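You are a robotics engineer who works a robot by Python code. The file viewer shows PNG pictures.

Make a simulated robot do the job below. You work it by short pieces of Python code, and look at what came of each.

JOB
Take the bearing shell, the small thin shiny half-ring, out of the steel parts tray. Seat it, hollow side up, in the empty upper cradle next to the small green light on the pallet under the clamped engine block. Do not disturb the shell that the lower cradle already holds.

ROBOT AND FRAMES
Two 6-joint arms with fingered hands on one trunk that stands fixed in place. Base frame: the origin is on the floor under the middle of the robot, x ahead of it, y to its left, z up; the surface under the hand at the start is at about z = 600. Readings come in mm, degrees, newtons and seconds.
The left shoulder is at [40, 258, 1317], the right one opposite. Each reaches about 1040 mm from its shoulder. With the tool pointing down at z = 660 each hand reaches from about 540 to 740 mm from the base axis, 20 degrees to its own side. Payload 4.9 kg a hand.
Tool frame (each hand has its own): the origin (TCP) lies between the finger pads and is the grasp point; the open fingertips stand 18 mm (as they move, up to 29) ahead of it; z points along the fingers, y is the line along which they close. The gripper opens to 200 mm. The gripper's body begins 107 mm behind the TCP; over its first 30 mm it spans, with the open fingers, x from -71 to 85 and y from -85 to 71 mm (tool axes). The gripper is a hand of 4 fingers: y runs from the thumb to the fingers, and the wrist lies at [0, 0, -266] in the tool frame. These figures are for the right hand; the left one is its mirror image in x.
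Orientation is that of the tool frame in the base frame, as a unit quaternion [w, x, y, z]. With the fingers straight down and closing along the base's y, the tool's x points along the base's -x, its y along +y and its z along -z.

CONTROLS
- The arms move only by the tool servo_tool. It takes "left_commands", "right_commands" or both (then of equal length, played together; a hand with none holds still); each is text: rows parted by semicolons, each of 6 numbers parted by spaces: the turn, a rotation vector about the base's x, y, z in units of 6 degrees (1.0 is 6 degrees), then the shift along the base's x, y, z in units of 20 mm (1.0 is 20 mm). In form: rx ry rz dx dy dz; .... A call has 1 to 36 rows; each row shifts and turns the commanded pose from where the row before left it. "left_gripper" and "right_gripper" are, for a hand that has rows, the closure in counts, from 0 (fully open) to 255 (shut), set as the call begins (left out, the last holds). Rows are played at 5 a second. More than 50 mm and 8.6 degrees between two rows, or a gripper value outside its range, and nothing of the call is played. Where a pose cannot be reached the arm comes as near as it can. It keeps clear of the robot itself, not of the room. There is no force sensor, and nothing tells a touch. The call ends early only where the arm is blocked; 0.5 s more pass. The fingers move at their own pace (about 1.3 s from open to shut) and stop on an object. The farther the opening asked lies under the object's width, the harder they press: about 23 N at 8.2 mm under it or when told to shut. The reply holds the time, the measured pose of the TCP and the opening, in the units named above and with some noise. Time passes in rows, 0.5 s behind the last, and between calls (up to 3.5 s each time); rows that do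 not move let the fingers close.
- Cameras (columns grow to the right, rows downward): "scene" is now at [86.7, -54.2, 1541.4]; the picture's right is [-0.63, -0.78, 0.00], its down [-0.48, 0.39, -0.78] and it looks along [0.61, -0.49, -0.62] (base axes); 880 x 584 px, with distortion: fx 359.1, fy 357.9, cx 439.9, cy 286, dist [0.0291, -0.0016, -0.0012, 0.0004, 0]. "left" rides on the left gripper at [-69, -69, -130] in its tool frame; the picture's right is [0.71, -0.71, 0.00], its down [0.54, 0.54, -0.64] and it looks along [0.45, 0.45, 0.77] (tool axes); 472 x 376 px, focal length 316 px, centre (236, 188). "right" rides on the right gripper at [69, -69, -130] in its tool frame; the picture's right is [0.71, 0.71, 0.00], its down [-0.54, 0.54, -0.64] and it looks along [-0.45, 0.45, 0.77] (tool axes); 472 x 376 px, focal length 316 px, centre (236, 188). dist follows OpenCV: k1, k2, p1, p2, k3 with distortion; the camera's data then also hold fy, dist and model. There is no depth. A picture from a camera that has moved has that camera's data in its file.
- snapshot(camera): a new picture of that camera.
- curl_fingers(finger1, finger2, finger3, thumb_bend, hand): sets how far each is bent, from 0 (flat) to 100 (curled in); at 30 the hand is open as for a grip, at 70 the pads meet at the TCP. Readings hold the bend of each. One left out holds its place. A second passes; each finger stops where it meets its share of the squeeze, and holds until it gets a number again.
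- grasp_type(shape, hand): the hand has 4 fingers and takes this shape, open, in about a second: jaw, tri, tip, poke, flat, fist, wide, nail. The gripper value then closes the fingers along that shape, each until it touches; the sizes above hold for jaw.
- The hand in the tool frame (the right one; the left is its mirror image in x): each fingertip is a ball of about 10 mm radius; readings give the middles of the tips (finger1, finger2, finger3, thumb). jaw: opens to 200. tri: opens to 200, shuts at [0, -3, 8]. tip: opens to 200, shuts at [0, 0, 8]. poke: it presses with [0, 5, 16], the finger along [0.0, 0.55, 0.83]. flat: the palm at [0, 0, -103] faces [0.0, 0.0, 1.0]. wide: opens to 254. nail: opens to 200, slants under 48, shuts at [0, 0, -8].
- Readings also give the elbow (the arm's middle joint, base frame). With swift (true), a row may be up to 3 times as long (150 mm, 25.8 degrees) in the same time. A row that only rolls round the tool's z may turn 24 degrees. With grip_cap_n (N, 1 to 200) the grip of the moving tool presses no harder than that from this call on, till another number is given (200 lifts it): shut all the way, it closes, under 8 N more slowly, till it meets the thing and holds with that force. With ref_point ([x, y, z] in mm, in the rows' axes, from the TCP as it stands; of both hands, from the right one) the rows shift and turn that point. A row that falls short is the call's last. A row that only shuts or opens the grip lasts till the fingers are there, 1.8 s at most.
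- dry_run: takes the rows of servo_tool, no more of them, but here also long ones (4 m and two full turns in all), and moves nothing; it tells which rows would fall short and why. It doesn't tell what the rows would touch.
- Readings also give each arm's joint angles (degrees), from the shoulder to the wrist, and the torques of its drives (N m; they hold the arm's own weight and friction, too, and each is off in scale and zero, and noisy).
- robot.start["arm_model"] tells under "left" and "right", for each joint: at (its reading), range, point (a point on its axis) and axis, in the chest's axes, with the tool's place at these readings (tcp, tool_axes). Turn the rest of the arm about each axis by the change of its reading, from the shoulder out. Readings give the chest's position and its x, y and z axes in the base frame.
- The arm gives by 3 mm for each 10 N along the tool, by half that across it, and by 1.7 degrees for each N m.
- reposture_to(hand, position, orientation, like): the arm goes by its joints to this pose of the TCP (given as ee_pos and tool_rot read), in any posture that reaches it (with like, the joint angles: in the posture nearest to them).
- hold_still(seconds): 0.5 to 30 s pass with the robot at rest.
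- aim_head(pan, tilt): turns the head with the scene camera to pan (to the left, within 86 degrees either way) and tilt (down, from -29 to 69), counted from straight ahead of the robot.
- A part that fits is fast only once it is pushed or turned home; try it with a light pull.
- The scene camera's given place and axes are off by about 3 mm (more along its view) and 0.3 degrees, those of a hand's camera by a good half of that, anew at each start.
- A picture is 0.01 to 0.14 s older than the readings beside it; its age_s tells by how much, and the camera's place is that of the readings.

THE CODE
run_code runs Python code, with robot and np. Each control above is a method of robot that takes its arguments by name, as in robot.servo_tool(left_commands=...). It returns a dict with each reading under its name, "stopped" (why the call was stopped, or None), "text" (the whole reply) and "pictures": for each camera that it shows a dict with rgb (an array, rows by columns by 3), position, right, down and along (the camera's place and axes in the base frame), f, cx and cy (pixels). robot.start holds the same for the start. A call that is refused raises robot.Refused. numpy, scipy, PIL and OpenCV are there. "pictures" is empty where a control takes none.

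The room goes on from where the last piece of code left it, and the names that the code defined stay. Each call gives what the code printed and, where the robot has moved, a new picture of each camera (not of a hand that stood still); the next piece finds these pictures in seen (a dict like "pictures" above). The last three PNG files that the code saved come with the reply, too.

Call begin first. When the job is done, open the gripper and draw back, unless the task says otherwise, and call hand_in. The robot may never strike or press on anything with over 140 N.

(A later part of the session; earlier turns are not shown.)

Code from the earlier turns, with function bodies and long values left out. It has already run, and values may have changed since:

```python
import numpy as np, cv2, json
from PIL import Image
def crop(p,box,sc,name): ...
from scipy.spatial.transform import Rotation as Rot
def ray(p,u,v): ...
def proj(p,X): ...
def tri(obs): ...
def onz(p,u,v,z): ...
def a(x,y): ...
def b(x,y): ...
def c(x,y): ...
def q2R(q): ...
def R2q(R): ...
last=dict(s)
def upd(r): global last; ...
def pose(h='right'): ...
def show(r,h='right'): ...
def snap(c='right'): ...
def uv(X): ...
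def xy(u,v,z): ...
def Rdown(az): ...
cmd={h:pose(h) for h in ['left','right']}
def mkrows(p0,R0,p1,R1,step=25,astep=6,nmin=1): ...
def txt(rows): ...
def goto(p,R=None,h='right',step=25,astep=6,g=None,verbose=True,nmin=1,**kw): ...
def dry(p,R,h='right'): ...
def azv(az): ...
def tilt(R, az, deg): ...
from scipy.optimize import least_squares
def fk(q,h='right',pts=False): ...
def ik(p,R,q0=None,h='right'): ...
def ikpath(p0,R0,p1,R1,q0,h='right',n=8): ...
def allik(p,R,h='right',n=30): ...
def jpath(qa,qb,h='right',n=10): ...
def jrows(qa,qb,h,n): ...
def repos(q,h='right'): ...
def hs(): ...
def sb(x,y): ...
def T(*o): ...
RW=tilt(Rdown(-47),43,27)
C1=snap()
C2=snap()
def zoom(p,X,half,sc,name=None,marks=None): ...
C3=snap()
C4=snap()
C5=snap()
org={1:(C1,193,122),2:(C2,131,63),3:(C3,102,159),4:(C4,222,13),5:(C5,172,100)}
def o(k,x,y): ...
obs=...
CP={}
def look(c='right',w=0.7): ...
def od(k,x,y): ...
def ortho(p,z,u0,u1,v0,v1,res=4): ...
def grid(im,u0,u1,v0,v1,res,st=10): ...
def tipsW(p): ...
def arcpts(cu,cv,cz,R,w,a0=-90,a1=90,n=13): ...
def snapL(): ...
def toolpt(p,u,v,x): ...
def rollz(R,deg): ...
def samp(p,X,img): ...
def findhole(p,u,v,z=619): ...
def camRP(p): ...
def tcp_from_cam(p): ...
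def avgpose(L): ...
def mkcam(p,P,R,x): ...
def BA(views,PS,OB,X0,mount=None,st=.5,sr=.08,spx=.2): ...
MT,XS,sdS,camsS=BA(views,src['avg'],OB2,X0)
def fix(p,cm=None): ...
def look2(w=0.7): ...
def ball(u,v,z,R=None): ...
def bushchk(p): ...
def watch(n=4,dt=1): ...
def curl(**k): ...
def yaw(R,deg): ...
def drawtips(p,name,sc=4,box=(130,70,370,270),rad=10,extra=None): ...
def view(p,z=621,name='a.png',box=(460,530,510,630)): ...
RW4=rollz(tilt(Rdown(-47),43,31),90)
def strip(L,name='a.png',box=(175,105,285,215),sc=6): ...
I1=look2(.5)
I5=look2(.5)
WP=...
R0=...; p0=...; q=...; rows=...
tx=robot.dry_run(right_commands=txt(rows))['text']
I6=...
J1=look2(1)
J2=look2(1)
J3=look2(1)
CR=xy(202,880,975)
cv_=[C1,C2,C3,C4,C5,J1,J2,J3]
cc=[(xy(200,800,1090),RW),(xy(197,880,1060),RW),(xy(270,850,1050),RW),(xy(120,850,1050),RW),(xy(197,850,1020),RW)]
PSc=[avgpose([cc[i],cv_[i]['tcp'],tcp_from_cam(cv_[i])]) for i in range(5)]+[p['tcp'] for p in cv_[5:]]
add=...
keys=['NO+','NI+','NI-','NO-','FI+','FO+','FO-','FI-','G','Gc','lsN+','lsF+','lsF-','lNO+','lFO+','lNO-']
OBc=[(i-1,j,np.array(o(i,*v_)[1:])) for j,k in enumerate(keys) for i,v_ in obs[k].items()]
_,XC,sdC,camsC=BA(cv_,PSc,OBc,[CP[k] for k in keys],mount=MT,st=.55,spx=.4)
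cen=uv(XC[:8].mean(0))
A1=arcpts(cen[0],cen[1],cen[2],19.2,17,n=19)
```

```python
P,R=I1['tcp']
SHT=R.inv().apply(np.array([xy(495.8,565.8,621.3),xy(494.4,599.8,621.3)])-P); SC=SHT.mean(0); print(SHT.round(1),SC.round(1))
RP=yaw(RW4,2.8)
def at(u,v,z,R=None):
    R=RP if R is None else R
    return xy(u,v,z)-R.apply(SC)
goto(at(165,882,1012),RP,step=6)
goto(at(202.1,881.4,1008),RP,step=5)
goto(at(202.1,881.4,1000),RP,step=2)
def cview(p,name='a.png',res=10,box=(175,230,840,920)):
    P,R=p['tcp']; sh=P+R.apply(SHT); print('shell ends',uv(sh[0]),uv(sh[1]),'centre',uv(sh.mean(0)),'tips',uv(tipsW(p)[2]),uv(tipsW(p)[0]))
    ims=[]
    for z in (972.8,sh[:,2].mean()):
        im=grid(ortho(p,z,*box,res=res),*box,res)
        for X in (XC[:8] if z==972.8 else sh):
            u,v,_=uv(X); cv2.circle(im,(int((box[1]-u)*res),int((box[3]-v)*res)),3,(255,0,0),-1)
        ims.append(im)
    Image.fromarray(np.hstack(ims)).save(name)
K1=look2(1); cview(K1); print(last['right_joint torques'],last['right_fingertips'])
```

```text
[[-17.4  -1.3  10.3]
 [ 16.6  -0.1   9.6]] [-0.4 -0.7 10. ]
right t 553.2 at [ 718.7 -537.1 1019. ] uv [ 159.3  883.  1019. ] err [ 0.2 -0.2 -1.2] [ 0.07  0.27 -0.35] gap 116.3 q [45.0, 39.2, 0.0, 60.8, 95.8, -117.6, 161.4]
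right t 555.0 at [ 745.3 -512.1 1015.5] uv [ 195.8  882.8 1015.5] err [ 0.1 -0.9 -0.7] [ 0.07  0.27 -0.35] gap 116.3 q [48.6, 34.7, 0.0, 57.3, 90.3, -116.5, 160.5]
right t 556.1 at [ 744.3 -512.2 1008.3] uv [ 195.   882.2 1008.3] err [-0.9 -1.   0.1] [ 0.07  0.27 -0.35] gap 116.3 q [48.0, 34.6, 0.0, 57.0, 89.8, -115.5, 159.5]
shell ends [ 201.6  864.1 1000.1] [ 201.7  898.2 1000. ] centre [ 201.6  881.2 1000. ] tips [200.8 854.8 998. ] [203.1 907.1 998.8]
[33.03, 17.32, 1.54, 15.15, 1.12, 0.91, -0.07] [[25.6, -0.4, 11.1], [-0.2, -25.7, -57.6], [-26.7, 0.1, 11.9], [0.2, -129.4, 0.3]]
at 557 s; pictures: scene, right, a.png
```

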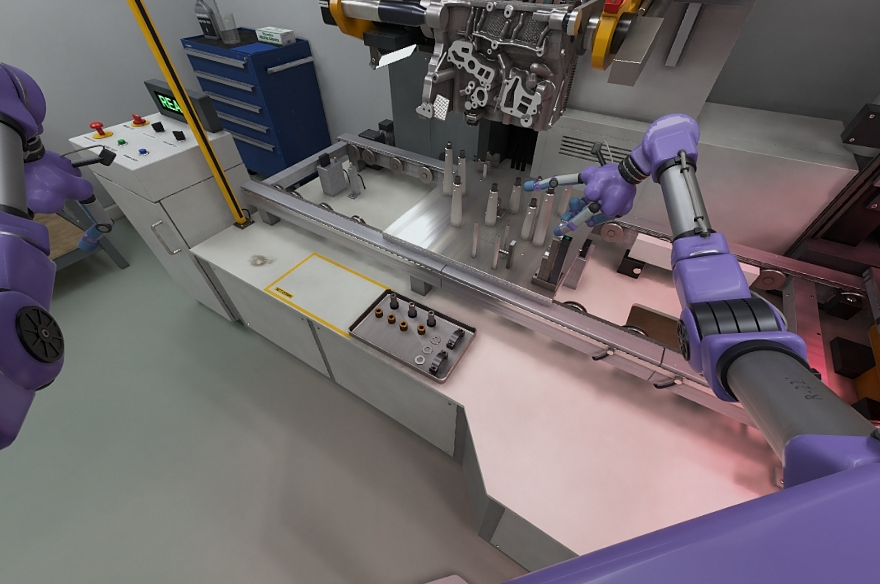

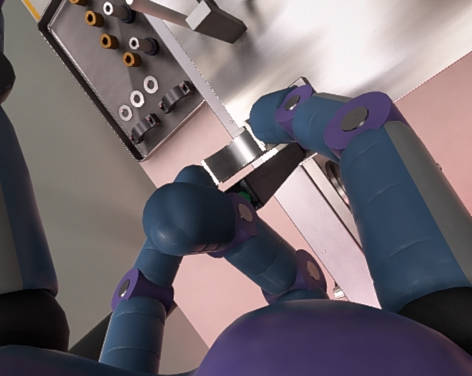

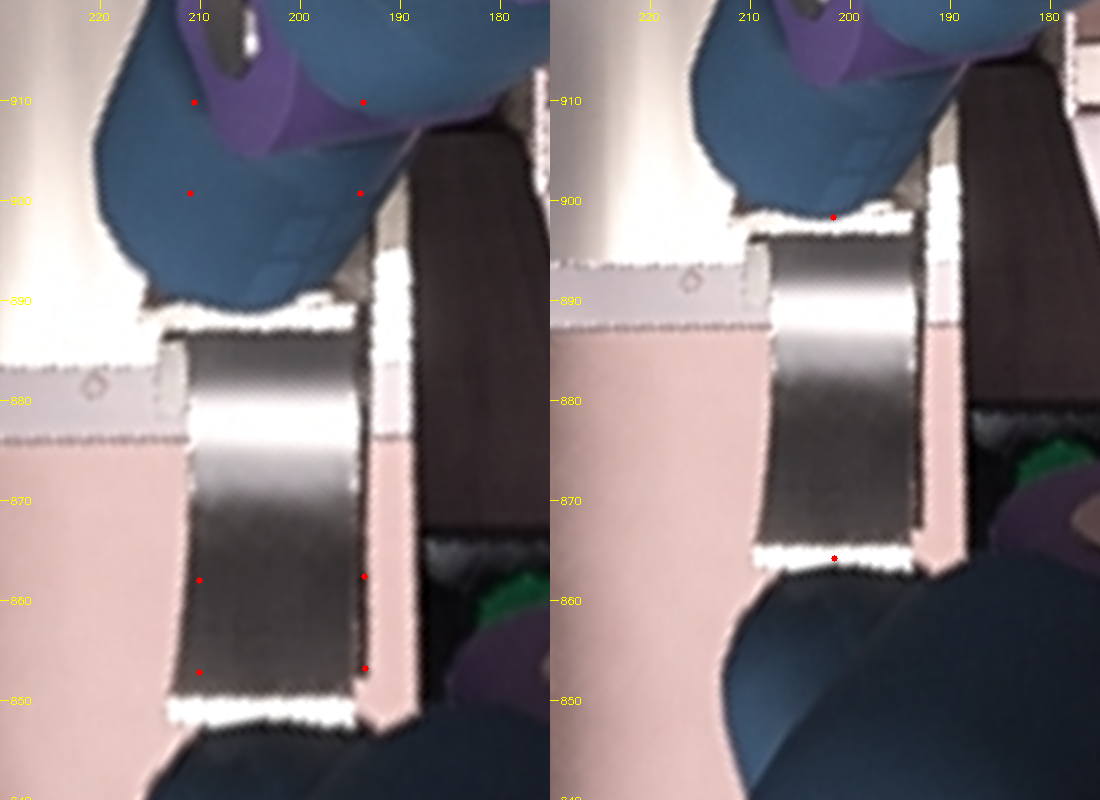

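```python
def tq(n=3):
    T_=[]
    for k in range(n):
        r=upd(robot.hold_still(seconds=.5)); T_.append(r['right_joint torques'])
    print('   tau',np.mean(T_,0).round(2),r['right_fingertips'][0],r['right_fingertips'][2])
for z in (995,992,990):
    goto(at(202.3,881.0,z),RP,step=1); tq()
K2=look2(.5); cview(K2,box=(165,225,835,915))
```

```text
right t 558.6 at [ 745.8 -510.2 1004.1] uv [ 197.5  881.8 1004.1] err [0.8 0.5 0.9] [ 0.07  0.27 -0.35] gap 116.3 q [47.5, 34.5, 0.0, 57.2, 89.5, -114.8, 159.2]
   tau [32.83 17.07  1.63 15.29  1.13  0.92 -0.09] [25.6, -0.4, 11.1] [-26.7, 0.1, 11.9]
right t 561.0 at [ 744.7 -510.6 1000.9] uv [ 196.4  881.3 1000.9] err [-0.3  0.1  0.7] [ 0.07  0.27 -0.35] gap 116.3 q [47.4, 34.5, 0.0, 57.0, 89.3, -114.5, 158.9]
   tau [32.9  17.41  1.61 15.29  1.13  0.92 -0.09] [25.6, -0.4, 11.1] [-26.7, 0.1, 11.9]
right t 563.2 at [ 745.  -509.9  997.1] uv [197.1 881.  997.1] err [-0.   0.8 -1.1] [ 0.07  0.27 -0.35] gap 116.3 q [47.3, 34.4, 0.0, 56.8, 89.1, -114.2, 158.5]
   tau [32.84 17.41  1.61 15.35  1.11  0.92 -0.08] [25.6, -0.4, 11.1] [-26.7, 0.1, 11.9]
shell ends [202.5 863.6 989.4] [202.6 897.6 989.4] centre [202.5 880.6 989.4] tips [201.6 854.2 987.4] [204.  906.5 988.2]
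at 565 s; pictures: scene, right, a.png
```

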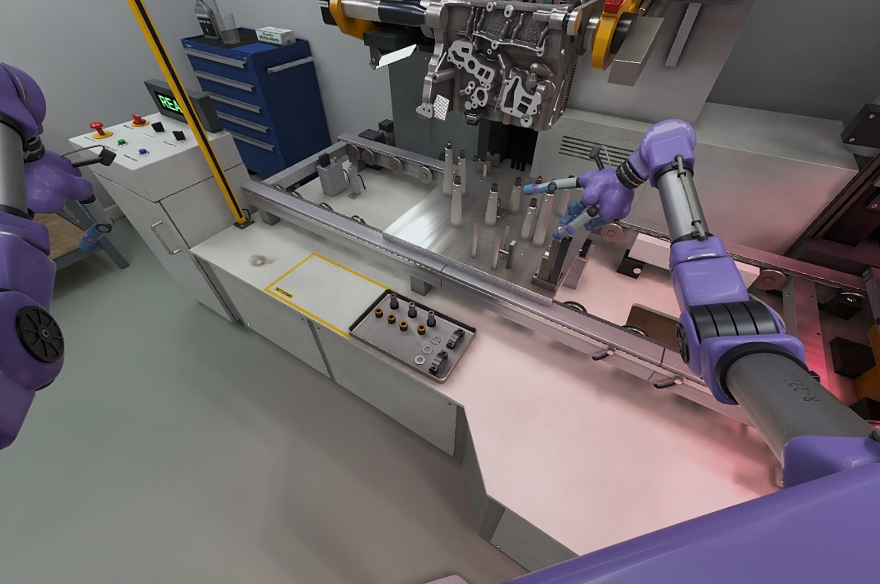

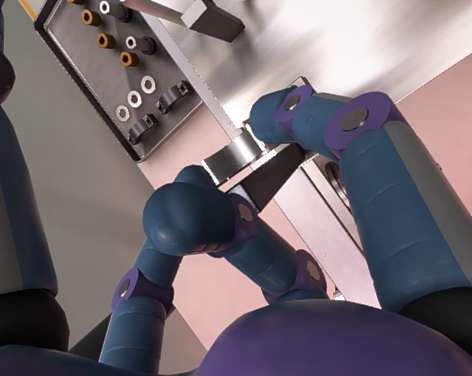

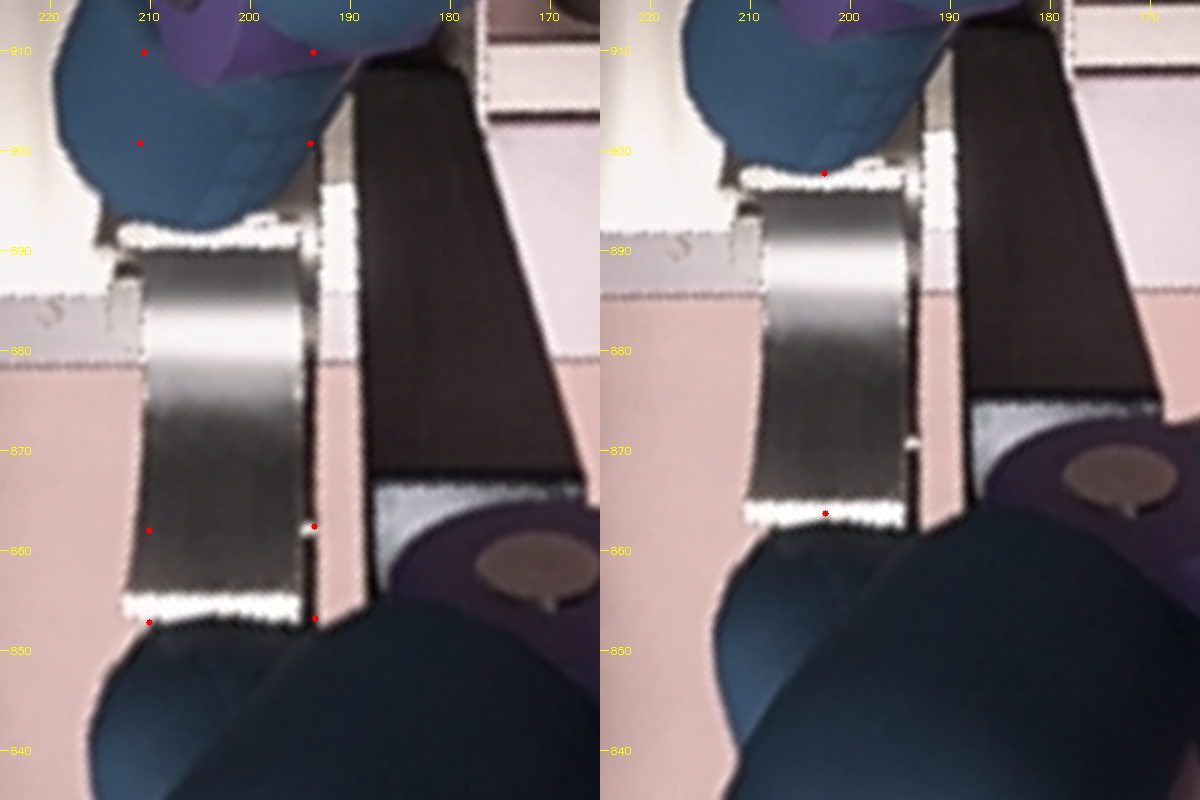

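```python
base=np.array([32.86,17.35,1.61,15.31,1.12,0.92,-0.09])
def tq(n=3):
    T_=[]
    for k in range(n):
        r=upd(robot.hold_still(seconds=.5)); T_.append(r['right_joint torques'])
    d=np.mean(T_,0)-base; print('   dtau',d.round(2),r['right_fingertips'][0],r['right_fingertips'][2]); return d
t0_=last['right_fingertips']
for z in (989,988,987,986,985,984):
    goto(at(202.3,881.5,z),RP,step=1); d=tq()
    if d[0]<-.8 or d[3]<-.6 or abs(d[5])>.1 or abs(d[4])>.1 or last['right_fingertips'][0]!=t0_[0] or last['right_fingertips'][2]!=t0_[2]: print('touch at',z); break
K3=look2(.5); cview(K3,box=(165,225,835,915)); strip([I6,K3],name='b.png')
```

```text
right t 565.7 at [ 744.7 -510.4  997. ] uv [196.5 881.2 997. ] err [-0.7  0.7 -0.2] [ 0.07  0.27 -0.35] gap 116.3 q [47.2, 34.4, 0.0, 56.8, 89.1, -114.1, 158.4]
   dtau [ 0.05 -0.24 -0.03  0.01  0.01  0.02  0.01] [25.6, -0.4, 11.1] [-26.7, 0.1, 11.9]
right t 567.8 at [ 746.  -510.   994.8] uv [197.8 881.8 994.8] err [ 0.6  1.1 -1.4] [ 0.07  0.27 -0.35] gap 116.3 q [47.2, 34.4, 0.0, 56.5, 88.9, -113.8, 158.1]
   dtau [-0.03  0.04 -0.   -0.04  0.01  0.   -0.  ] [25.6, -0.4, 11.1] [-26.7, 0.1, 11.9]
right t 570.0 at [ 744.7 -510.7  995. ] uv [196.3 881.4 995. ] err [-0.7  0.4 -0.2] [ 0.07  0.27 -0.35] gap 116.3 q [47.2, 34.4, 0.0, 56.5, 88.9, -113.7, 158.0]
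   dtau [-0.79 -0.56 -0.02 -0.45 -0.07 -0.1  -0.  ] [25.6, -0.4, 11.1] [-26.5, -1.3, 11.1]
touch at 987
shell ends [202.3 864.5 986.9] [202.4 898.5 986.9] centre [202.3 881.5 986.9] tips [202.3 855.3 986.3] [203.8 907.4 985.7]
at 572 s; pictures: scene, right, a.png, b.png
```

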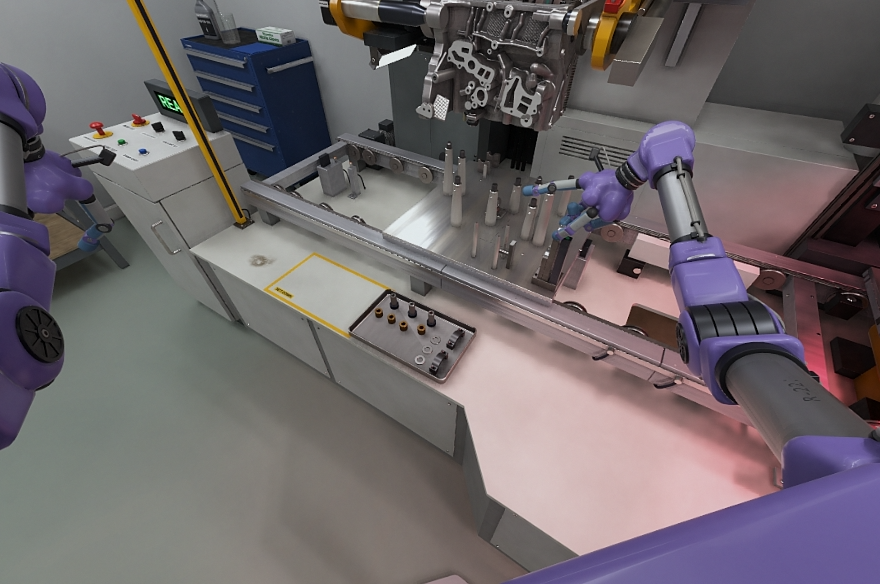

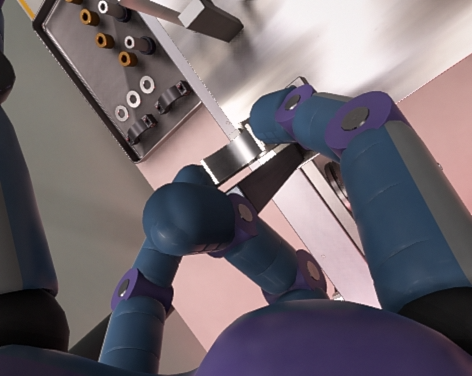

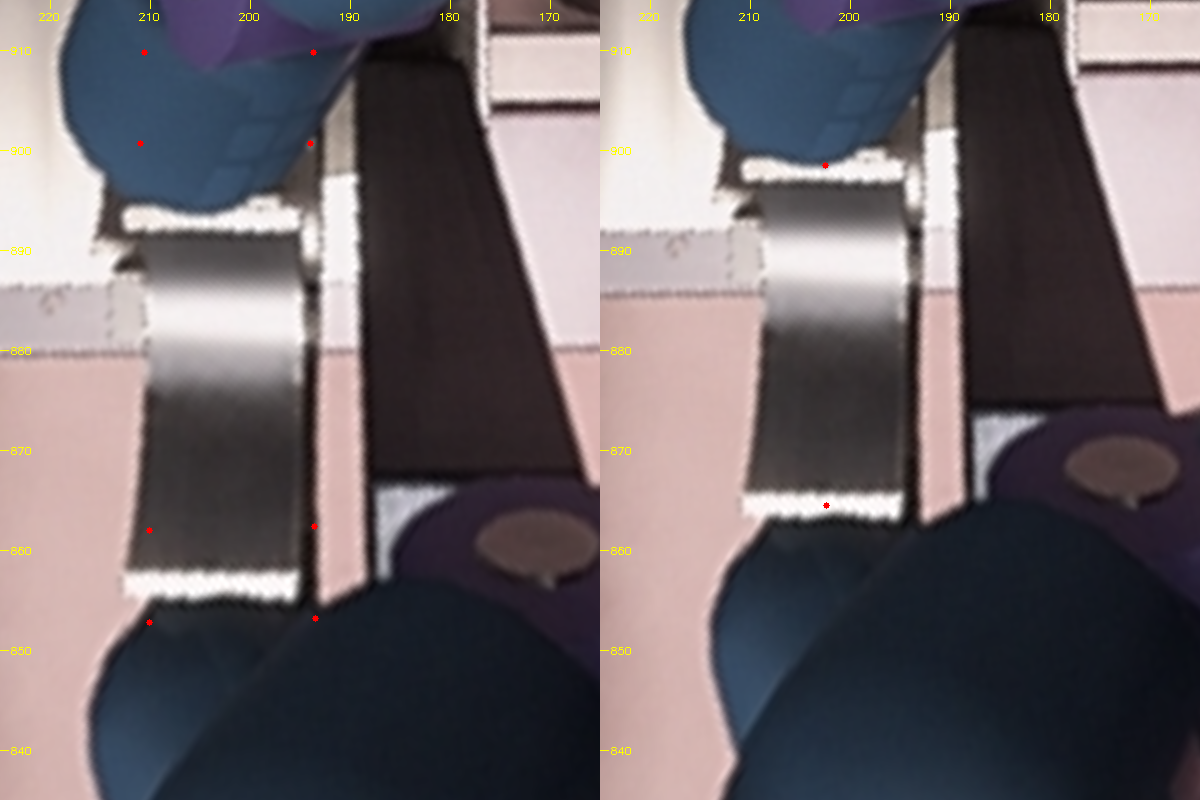

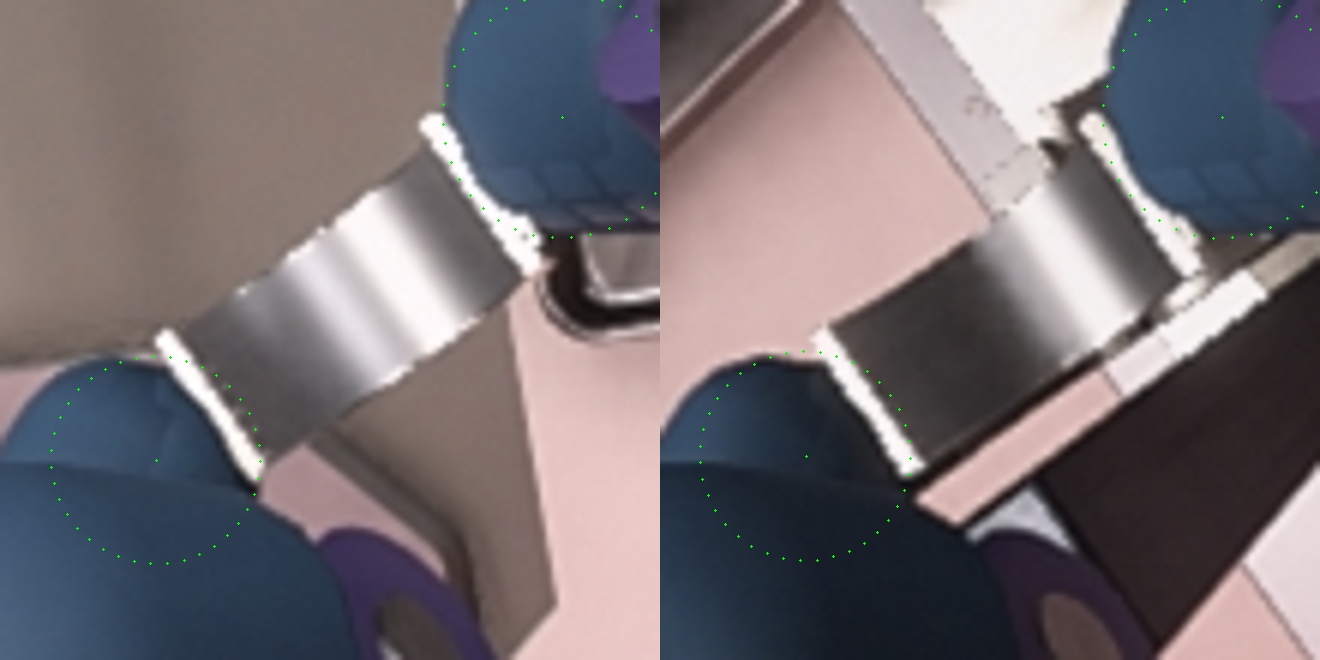

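```python
goto(at(202.3,881.5,987.9),RP,step=1); tq(2)
L=[look2(.5)]
curl(finger1=61,finger3=61); L.append(fix(snap(),cmd['right']))
for k in range(4):
    watch(1,.5); L.append(fix(snap(),cmd['right']))
ims=[drawtips(p,None,4,box=(175,95,295,215)) for p in L]
Image.fromarray(np.vstack([np.hstack(ims[:3]),np.hstack(ims[3:])])).save('b.png')
watch(1,1); K4=look2(.5); cview(K4,box=(165,225,835,915))
```

```text
right t 572.4 at [ 744.6 -510.7  995. ] uv [196.3 881.3 995. ] err [-0.8  0.4 -1.1] [ 0.07  0.27 -0.35] gap 116.3 q [47.2, 34.4, 0.0, 56.4, 88.9, -113.8, 158.0]
   dtau [-0.71  0.09  0.03 -0.35 -0.04 -0.09  0.  ] [26.2, -0.5, 9.5] [-26.5, -1.3, 11.1]
{'finger1': 61, 'finger3': 61} 574.8 [[27.8, -0.7, 10.9], [-0.2, -25.7, -57.6], [-29.3, -1.4, 10.7], [0.2, -129.4, 0.3]] [62.0, 100.0, 62.0, 27.0] None
    575.3 [[28.7, -0.6, 11.0], [-0.2, -25.7, -57.6], [-29.6, -1.6, 11.5], [0.2, -129.4, 0.3]] [61.0, 100.0, 61.0, 27.0]
    575.8 [[30.3, 0.4, 11.1], [-0.2, -25.7, -57.6], [-30.6, -0.2, 10.9], [0.2, -129.4, 0.3]] [61.0, 100.0, 61.0, 27.0]
    576.3 [[30.9, -0.2, 10.9], [-0.2, -25.7, -57.6], [-33.4, -0.3, 11.0], [0.2, -129.4, 0.3]] [61.0, 100.0, 60.0, 27.0]
    576.9 [[33.1, -0.4, 10.6], [-0.2, -25.7, -57.6], [-33.7, 0.2, 10.9], [0.2, -129.4, 0.3]] [60.0, 100.0, 60.0, 27.0]
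    577.9 [[35.5, -0.7, 10.9], [-0.2, -25.7, -57.6], [-34.7, -0.4, 11.5], [0.2, -129.4, 0.3]] [59.0, 100.0, 59.0, 27.0]
shell ends [202.3 864.5 987.3] [202.4 898.5 987.2] centre [202.4 881.5 987.2] tips [201.3 847.2 985.8] [204.4 917.3 986.4]
at 578 s; pictures: scene, b.png, a.png
```

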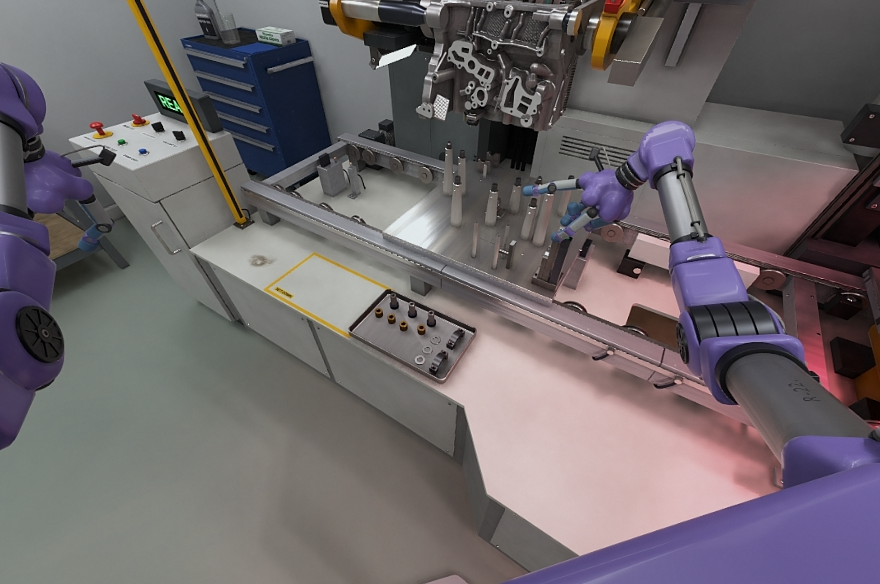

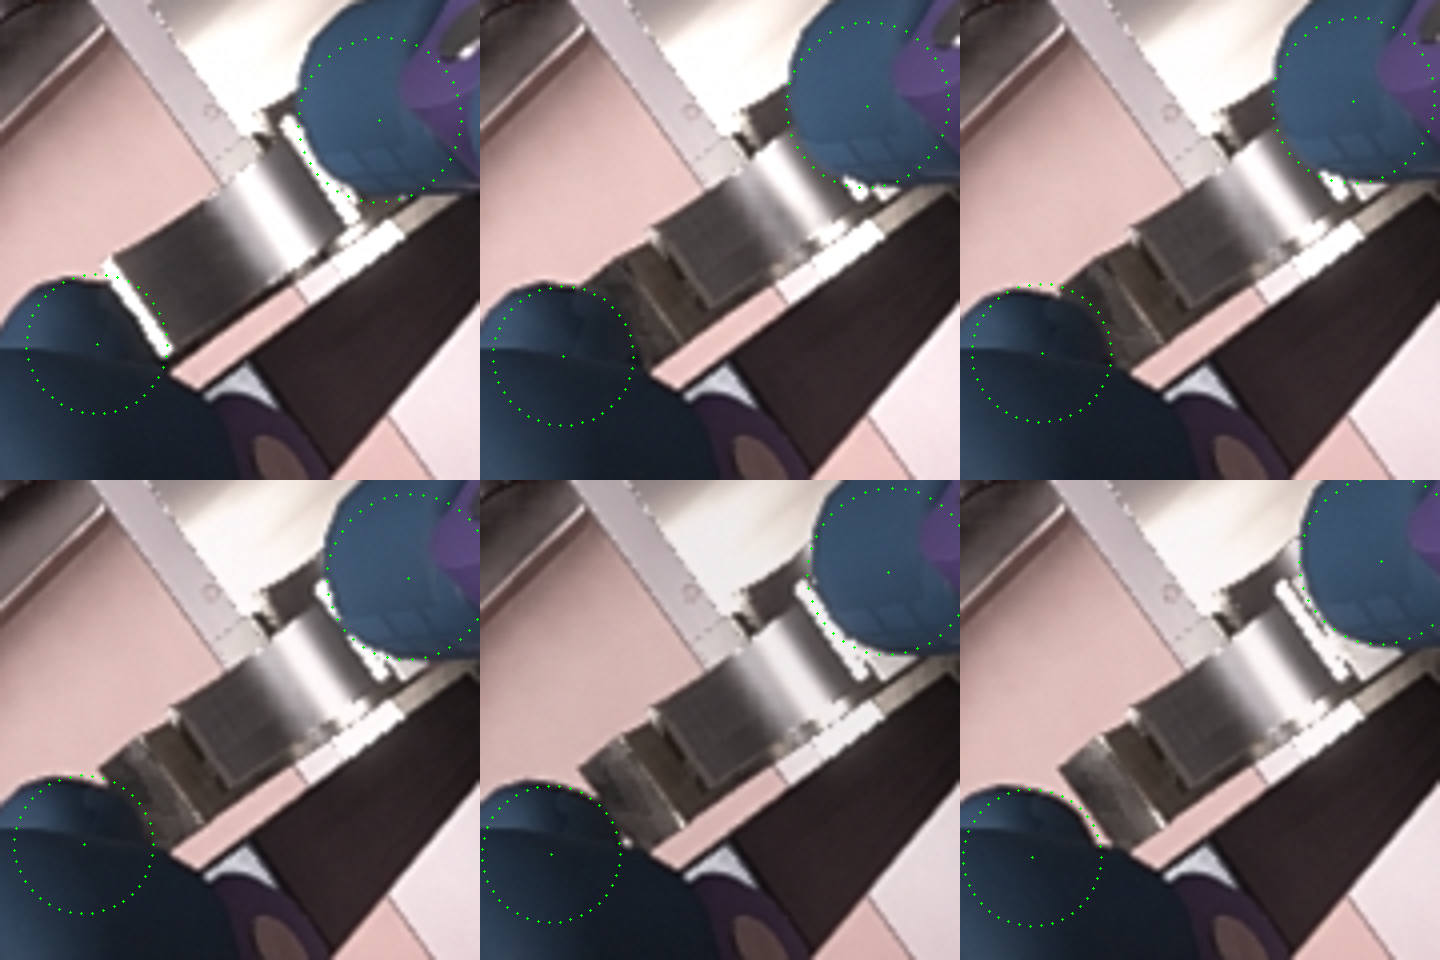

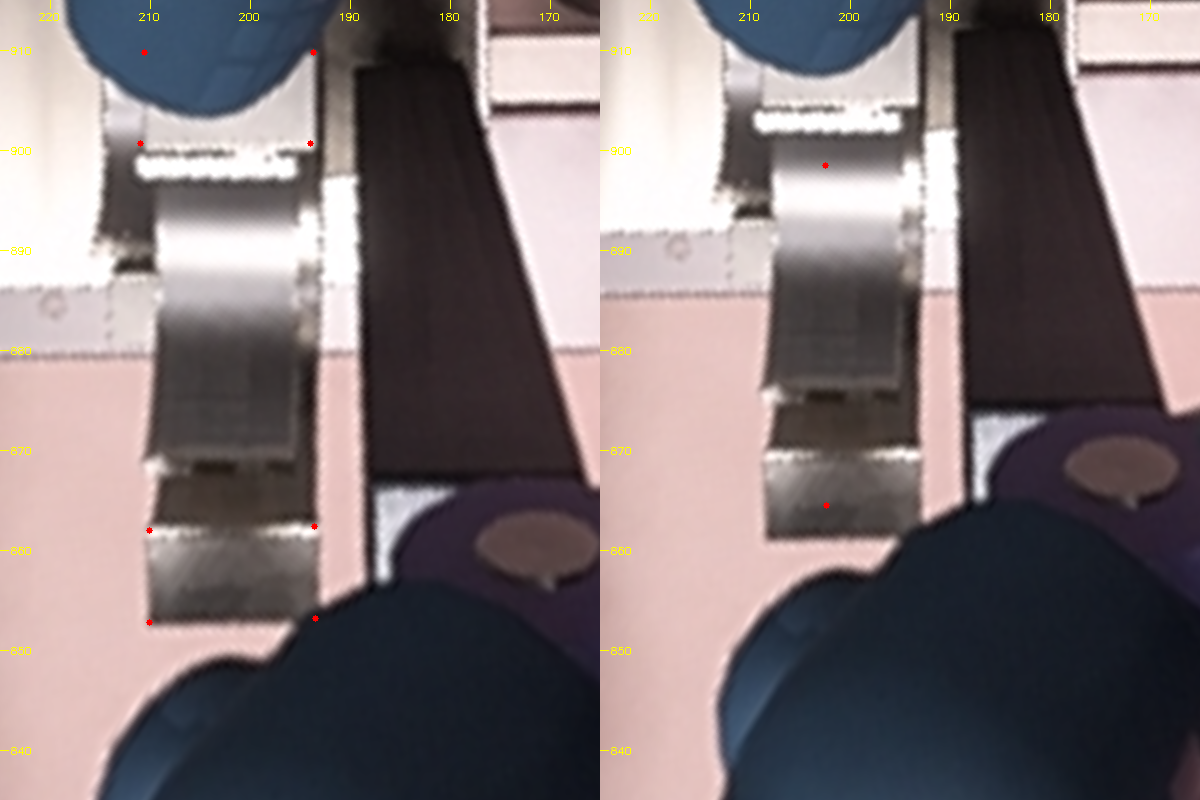

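```python
goto(at(202.3,881.5,1010),RP,step=3,grip_cap_n=20)
curl(finger1=48,finger3=48); watch(1,3)
M1=look2(.5)
goto(at(150,885,1010),RP,step=10); M2=look2(1)
goto(at(110,895,1000),RP,step=10); M3=look2(1)
zoom(M1,CR,55,10,'a.png');zoom(M2,CR,55,10,'b.png');zoom(M3,CR,55,10,'c.png')
```

```text
right t 580.2 at [ 745.7 -510.7 1018.4] uv [ 197.1  882.1 1018.4] err [0.3 0.4 0.2] [-0.08  0.21 -0.39] gap 114.6 q [48.9, 34.6, 0.0, 57.2, 90.2, -116.8, 160.7]
{'finger1': 48, 'finger3': 48} 581.5 [[52.5, -0.5, 7.7], [-0.2, -25.7, -57.6], [-53.5, -0.2, 8.0], [0.6, -124.9, 1.6]] [53.0, 100.0, 53.0, 27.0] None
    584.5 [[64.5, 0.4, 9.0], [-0.2, -25.7, -57.6], [-63.8, -0.1, 8.0], [0.6, -124.9, 1.6]] [48.0, 100.0, 48.0, 27.0]
right t 586.6 at [ 710.2 -548.7 1017.9] uv [ 145.2  885.6 1017.9] err [ 0.7  0.6 -0.3] [ 0.06  0.05 -0.02] gap 125.6 q [43.9, 41.0, 0.0, 61.0, 97.8, -117.4, 160.3]
right t 589.0 at [ 686.1 -584.2 1008.3] uv [ 103.4  895.2 1008.3] err [-1.  -0.3  0.1] [ 0.09  0.04 -0.06] gap 125.6 q [41.1, 45.0, 0.0, 60.1, 101.1, -115.7, 156.8]
a.png origin 196 93 scale 10
b.png origin 145 28 scale 10
c.png origin 90 -17 scale 10
at 590 s; pictures: scene, right, a.png, b.png, c.png
```

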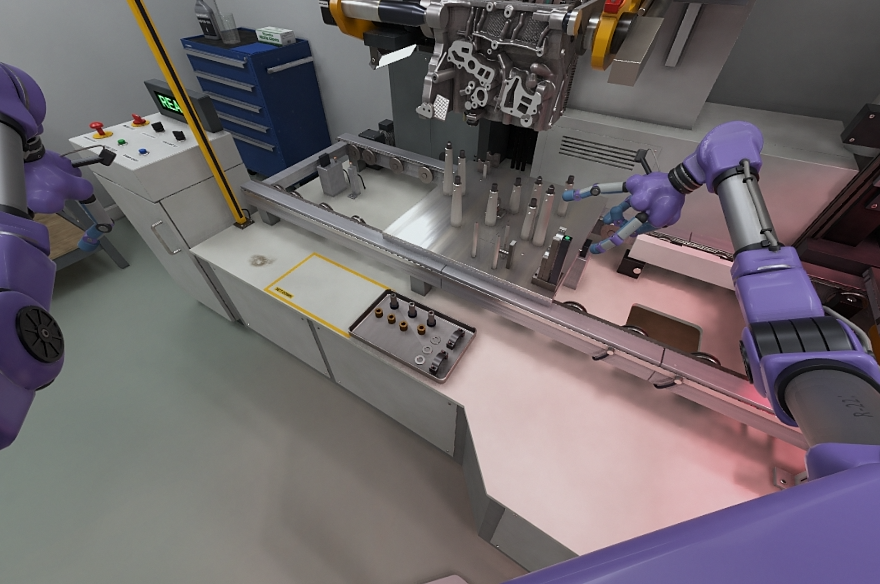

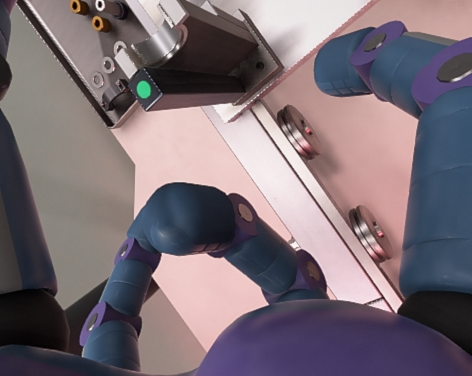

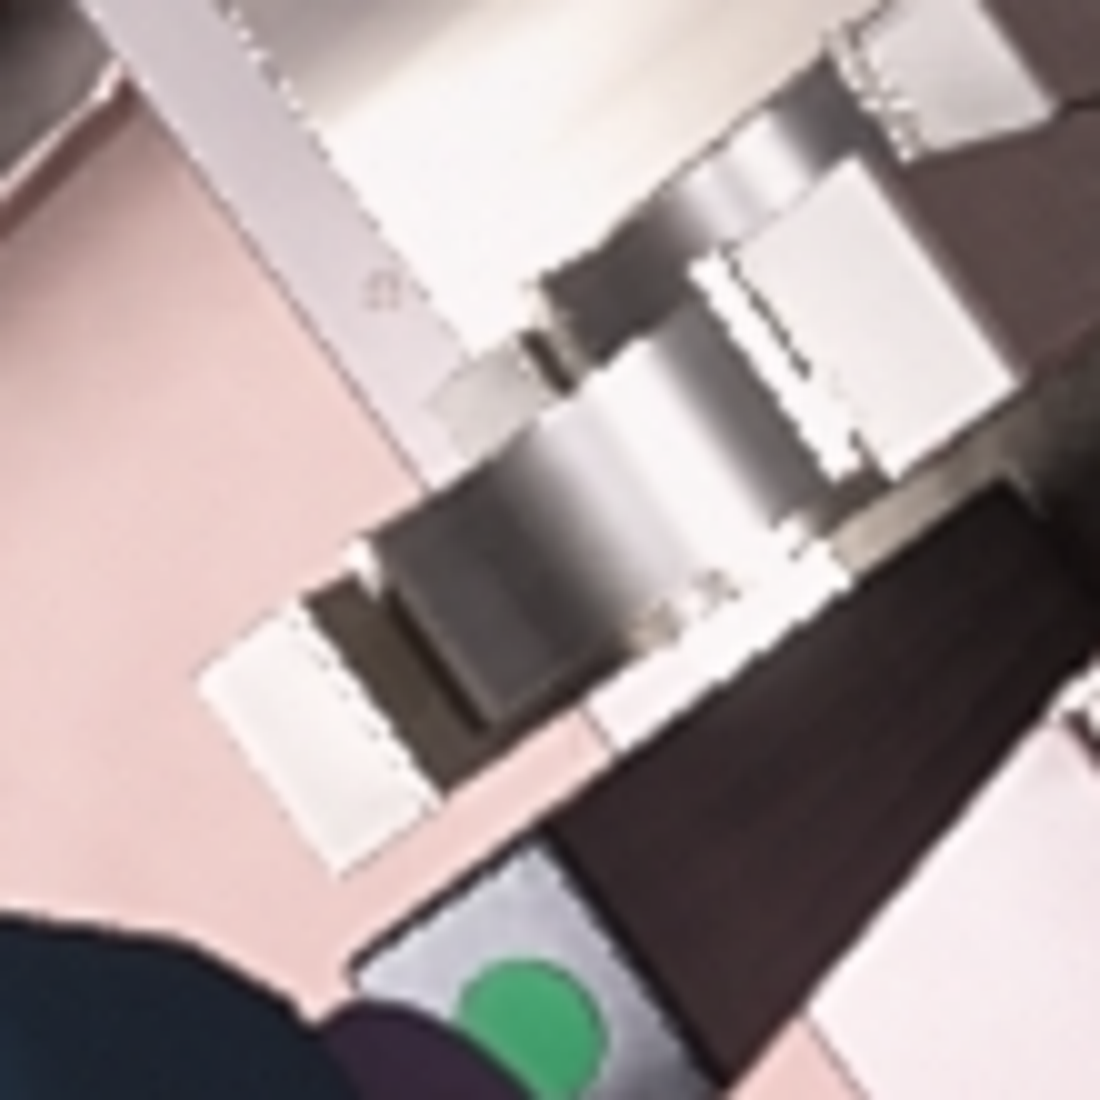

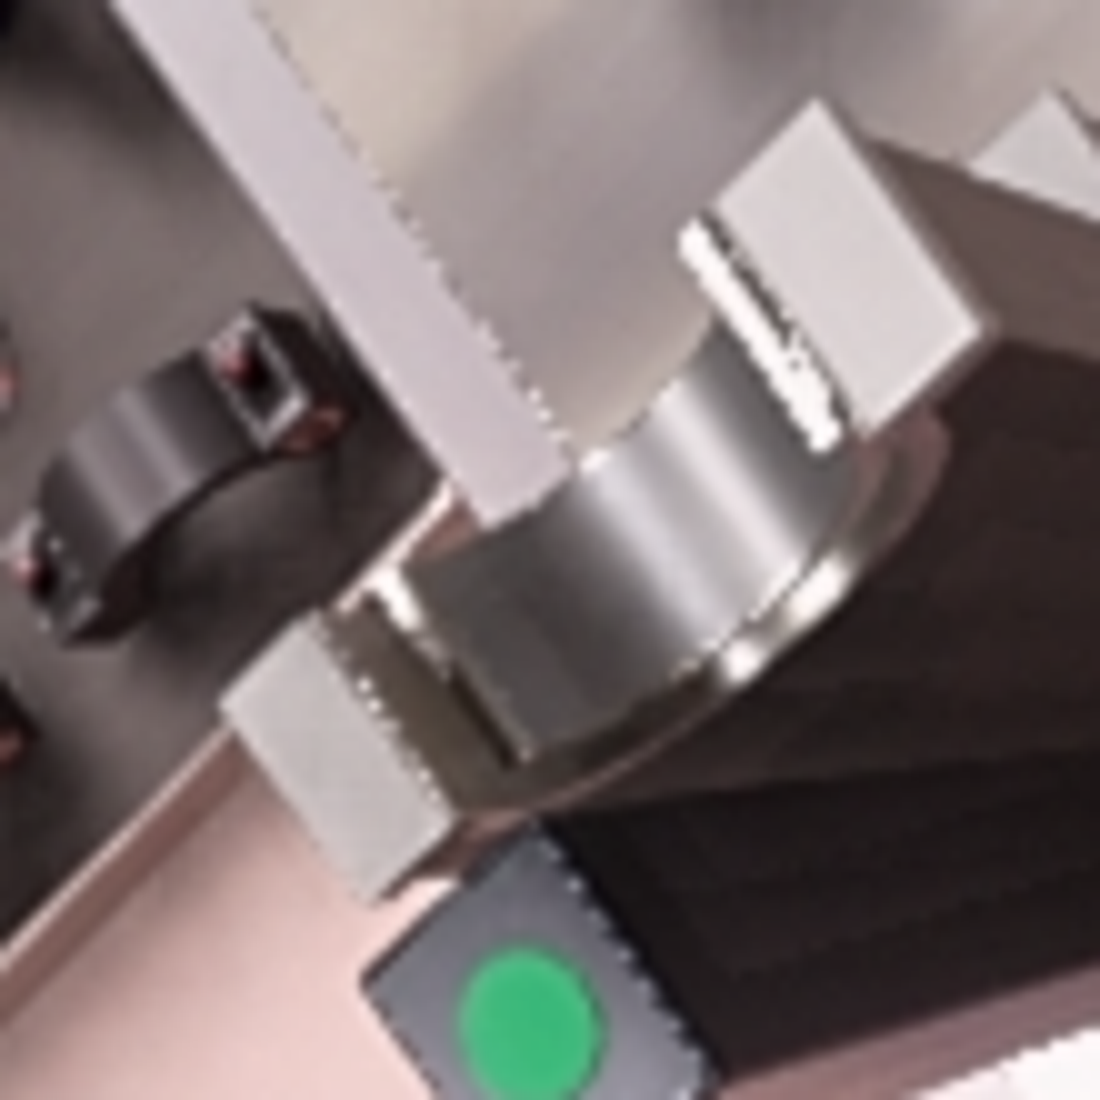

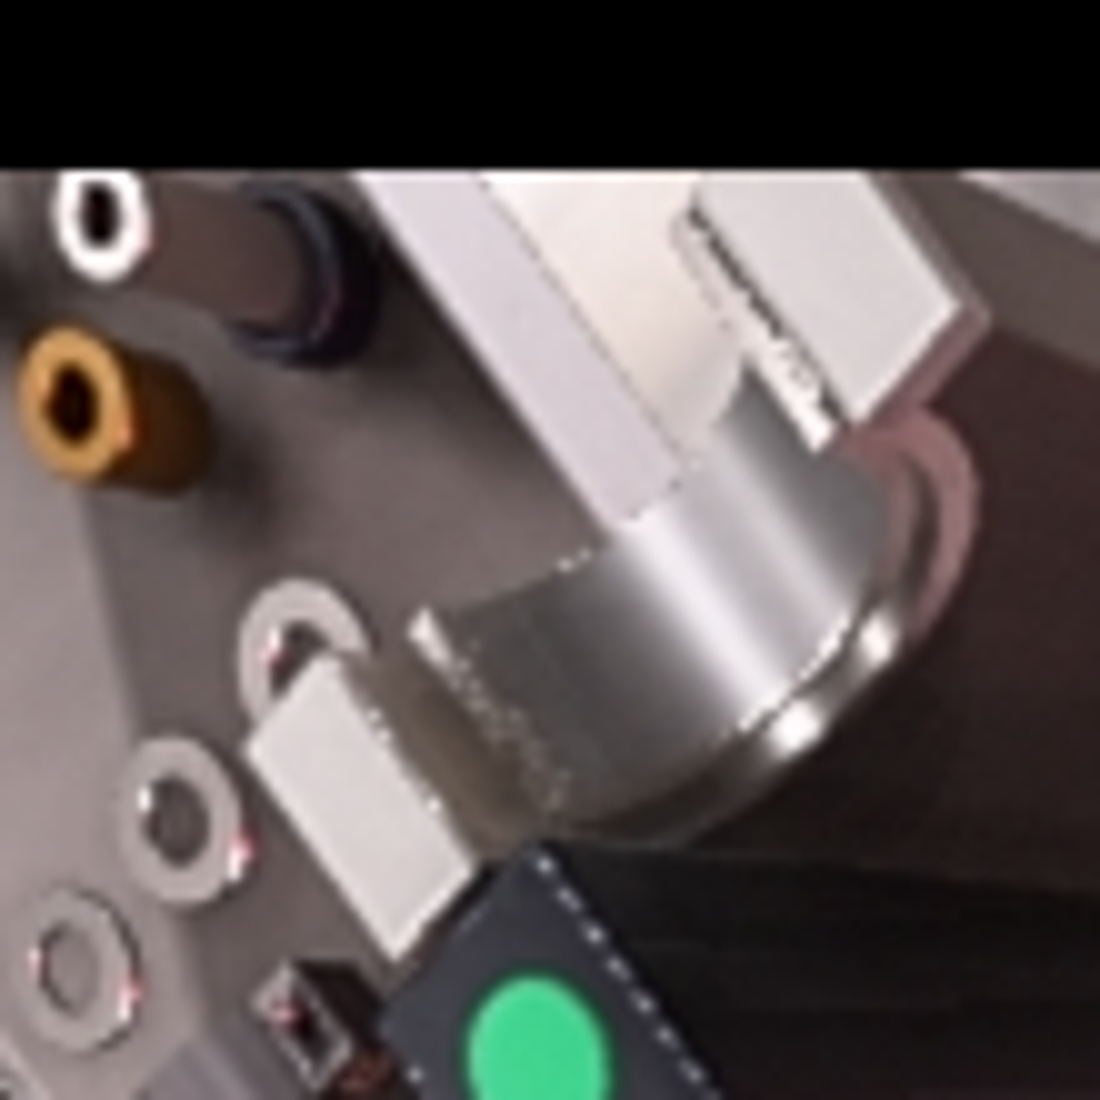

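```python
mv=[(M1,196,93),(M2,145,28),(M3,90,-17)]
mo=[{'FO+':(857,158),'FO-':(1020,380),'FI-':(893,480),'FI+':(727,252),'NI+':(294,602),'NI-':(443,797),'NO-':(340,878),'NO+':(196,682),'sF+':(702,262),'sF-':(843,474),'sN+':(357,548),'sN-':(492,722)},
{'FO+':(815,97),'FO-':(982,328),'FI-':(865,436),'FI+':(712,206),'NI+':(315,615),'NI-':(458,812),'NO-':(375,903),'NO+':(220,710),'sF+':(688,232),'sF-':(827,445),'sN+':(385,572),'sN-':(524,760)},
{'FO-':(958,305),'FI-':(850,428),'NI+':(335,655),'NI-':(478,862),'NO-':(397,960),'NO+':(246,745),'sF+':(680,222),'sF-':(822,445),'sN+':(420,618),'sN-':(558,808)}]
XK=dict(zip(keys,XC))
def pnp(p,d,x0,y0,sc):
    P,R=p['tcp']; ks=[k for k in d if k in XK]
    def f(x):
        c_=mkcam(p,P+x[:3],Rot.from_rotvec(np.radians(x[3:]))*R,MT)
        return np.r_[np.concatenate([proj(c_,XK[k])[0]-(np.array(d[k])/sc+[x0,y0]) for k in ks])/.4,x[:3]/.6,x[3:]/.08]
    x=least_squares(f,np.zeros(6)).x; return mkcam(p,P+x[:3],Rot.from_rotvec(np.radians(x[3:]))*R,MT)
mc=[pnp(p,d,x0,y0,10) for (p,x0,y0),d in zip(mv,mo)]
for k in ['sF+','sF-','sN+','sN-']:
    print(k,T(*[(c_,x0+d[k][0]/10,y0+d[k][1]/10) for c_,(p,x0,y0),d in zip(mc,mv,mo)]))
```

```text
sF+ (array([211.6, 897.7, 970.3]), [0.1, 0.1, 0.2])
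sF- (array([195.7, 897.3, 970.7]), [0.0, 0.0, 0.0])
sN+ (array([211.2, 865.3, 965.9]), [0.1, 0.2, 0.1])
sN- (array([196. , 865.3, 964.7]), [0.2, 0.2, 0.2])
at 590 s; pictures: none, as the robot has not moved
```

```python
goto(at(110,880,1020),RP,step=10,grip_cap_n=25)
curl(finger2=20,finger1=40,finger3=40,thumb_bend=25); watch(2,3)
curl(finger3=62); watch(1,3)
RN=rollz(tilt(Rdown(-47),43,12),90); RN=yaw(RN,5)
f3=np.array(last['right_fingertips'][2])
def f3at(u,v,z): return xy(u,v,z)-RN.apply(f3)
q=np.array(last['right_joint angles']); p0,R0=cmd['right']
for P_ in (f3at(150,870,1005),f3at(203.6,890,995),f3at(203.6,890,974)):
    q,e=ikpath(p0,R0,P_,RN,q,n=4); p0,R0=P_,RN; print(q,e,[uv(P_+RN.apply(t_)).round().tolist() for t_ in last['right_fingertips']])
print(dry(f3at(150,870,1005),RN))
```

```text
right t 590.9 at [ 676.3 -571.8 1029.3] uv [ 104.6  879.4 1029.3] err [-0.6  1.1  1.1] [-0.03  0.12 -0.13] gap 125.6 q [38.9, 46.8, 0.0, 66.1, 104.7, -117.7, 162.1]
{'finger2': 20, 'finger1': 40, 'finger3': 40, 'thumb_bend': 25} 592.2 [[83.5, -0.4, 8.7], [0.1, -8.6, -24.2], [-83.7, -0.2, 8.9], [0.6, -124.9, 1.6]] [40.0, 84.0, 40.0, 27.0] None
    595.2 [[83.5, -0.4, 8.7], [0.3, 100.9, 8.4], [-83.7, -0.2, 8.9], [0.0, -121.8, 3.1]] [40.0, 33.0, 40.0, 31.0]
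    598.2 [[83.5, -0.4, 8.7], [-0.3, 125.0, 0.3], [-83.7, -0.2, 8.9], [-0.1, -118.2, 3.7]] [40.0, 20.0, 40.0, 31.0]
{'finger3': 62} 599.4 [[83.5, -0.4, 8.7], [-0.3, 125.0, 0.3], [-55.1, 0.2, 11.2], [-0.1, -118.2, 3.7]] [40.0, 20.0, 51.0, 31.0] None
    602.4 [[83.5, -0.4, 8.7], [-0.3, 125.0, 0.3], [-30.4, -0.1, 8.2], [0.5, -122.5, 3.4]] [40.0, 20.0, 62.0, 26.0]
[  58.1   30.6    0.    47.5   75.8 -131.1  161.8] 0 [[160.0, 983.0, 1005.0], [29.0, 911.0, 987.0], [150.0, 870.0, 1005.0], [271.0, 890.0, 1035.0]]
[  74.1   24.7    0.    20.2   54.5 -111.9  146.1] 0 [[214.0, 1003.0, 995.0], [83.0, 931.0, 977.0], [204.0, 890.0, 995.0], [325.0, 910.0, 1025.0]]
[  74.4   24.5    0.    16.8   52.1 -107.5  143. ] 0 [[214.0, 1003.0, 974.0], [83.0, 931.0, 956.0], [204.0, 890.0, 974.0], [325.0, 910.0, 1004.0]]
every row is in reach
right fingertips at the last pose, as now bent (base frame): [[788.0, -610.0, 1005.0], [642.0, -646.0, 987.0], [703.0, -534.0, 1005.0], [805.0, -466.0, 1035.0]]
at 602 s; pictures: scene, right
```

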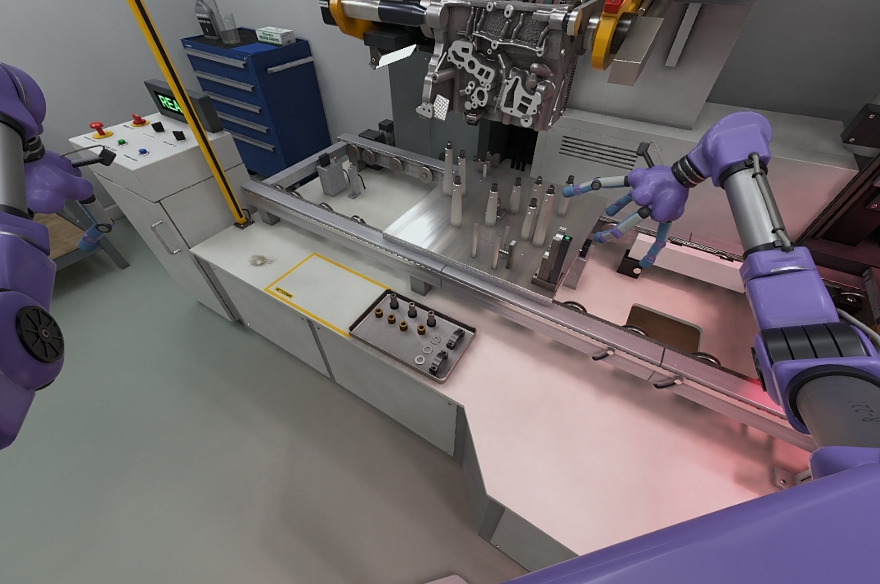

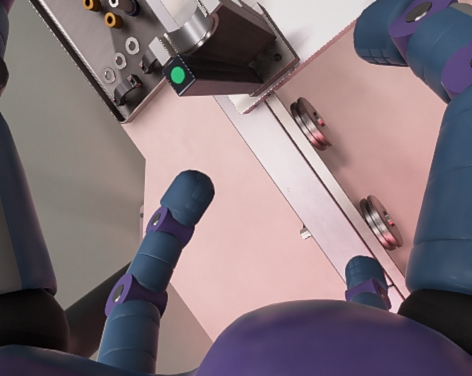

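```python
curl(finger1=48); watch(1,1.5)
RN=yaw(rollz(tilt(Rdown(-47),43,16),90),2)
f3=np.array(last['right_fingertips'][2])
goto(f3at(140,870,1015),RN,step=10,astep=3)
goto(f3at(203.6,889.5,1005),RN,step=8)
goto(f3at(203.6,889.5,986),RN,step=3)
N1=look2(1)
def nview(p,name=None,sc=9,half=50,ends=None):
    c=proj(p,xy(203,884,970))[0]; bx=(int(c[0])-half,int(c[1])-half,int(c[0])+half,int(c[1])+half)
    print('box',bx,'f3',uv(tipsW(p)[2]))
    ex=np.vstack([XC[:8]]+([ends] if ends is not None else []))
    return drawtips(p,name,sc,box=bx,extra=ex)
E0=np.array([xy(211.6,897.7,970.3),xy(195.7,897.3,970.7),xy(211.2,865.3,965.9),xy(196,865.3,964.7)])
nview(N1,'a.png',ends=E0)
base=np.mean([upd(robot.hold_still(seconds=.5))['right_joint torques'] for k in range(4)],0); print(base)
```

```text
{'finger1': 48} 603.5 [[65.2, -0.4, 8.3], [-0.3, 125.0, 0.3], [-30.4, -0.1, 8.2], [0.5, -122.5, 2.8]] [48.0, 20.0, 62.0, 27.0] None
    605.0 [[65.2, -0.4, 8.3], [-0.3, 125.0, 0.3], [-30.4, -0.1, 8.2], [0.5, -122.5, 2.8]] [48.0, 20.0, 62.0, 28.0]
right t 606.8 at [ 715.5 -565.8 1022.4] uv [ 137.4  901.8 1022.4] err [-0.1 -1.8 -0.5] [ 0.22  0.08 -0.12] gap 124.5 q [54.8, 33.9, 0.0, 52.4, 82.8, -130.8, 165.8]
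right t 609.0 at [ 774.9 -534.5 1012.7] uv [ 202.2  919.4 1012.7] err [-0.5  0.3 -0.2] [0.1  0.12 0.02] gap 124.5 q [67.8, 26.8, 0.0, 31.7, 64.4, -117.3, 153.6]
right t 610.7 at [ 775.2 -534.2  995.5] uv [202.6 919.4 995.5] err [-0.2  0.6  1.6] [0.05 0.01 0.01] gap 124.5 q [67.0, 26.6, 0.0, 30.4, 62.9, -114.2, 151.3]
box (148, 130, 248, 230) f3 [202.8 888.9 986.7]
[38.0925  8.955   1.6    16.54    0.67    0.5425 -0.0825]
at 614 s; pictures: scene, right, a.png
```

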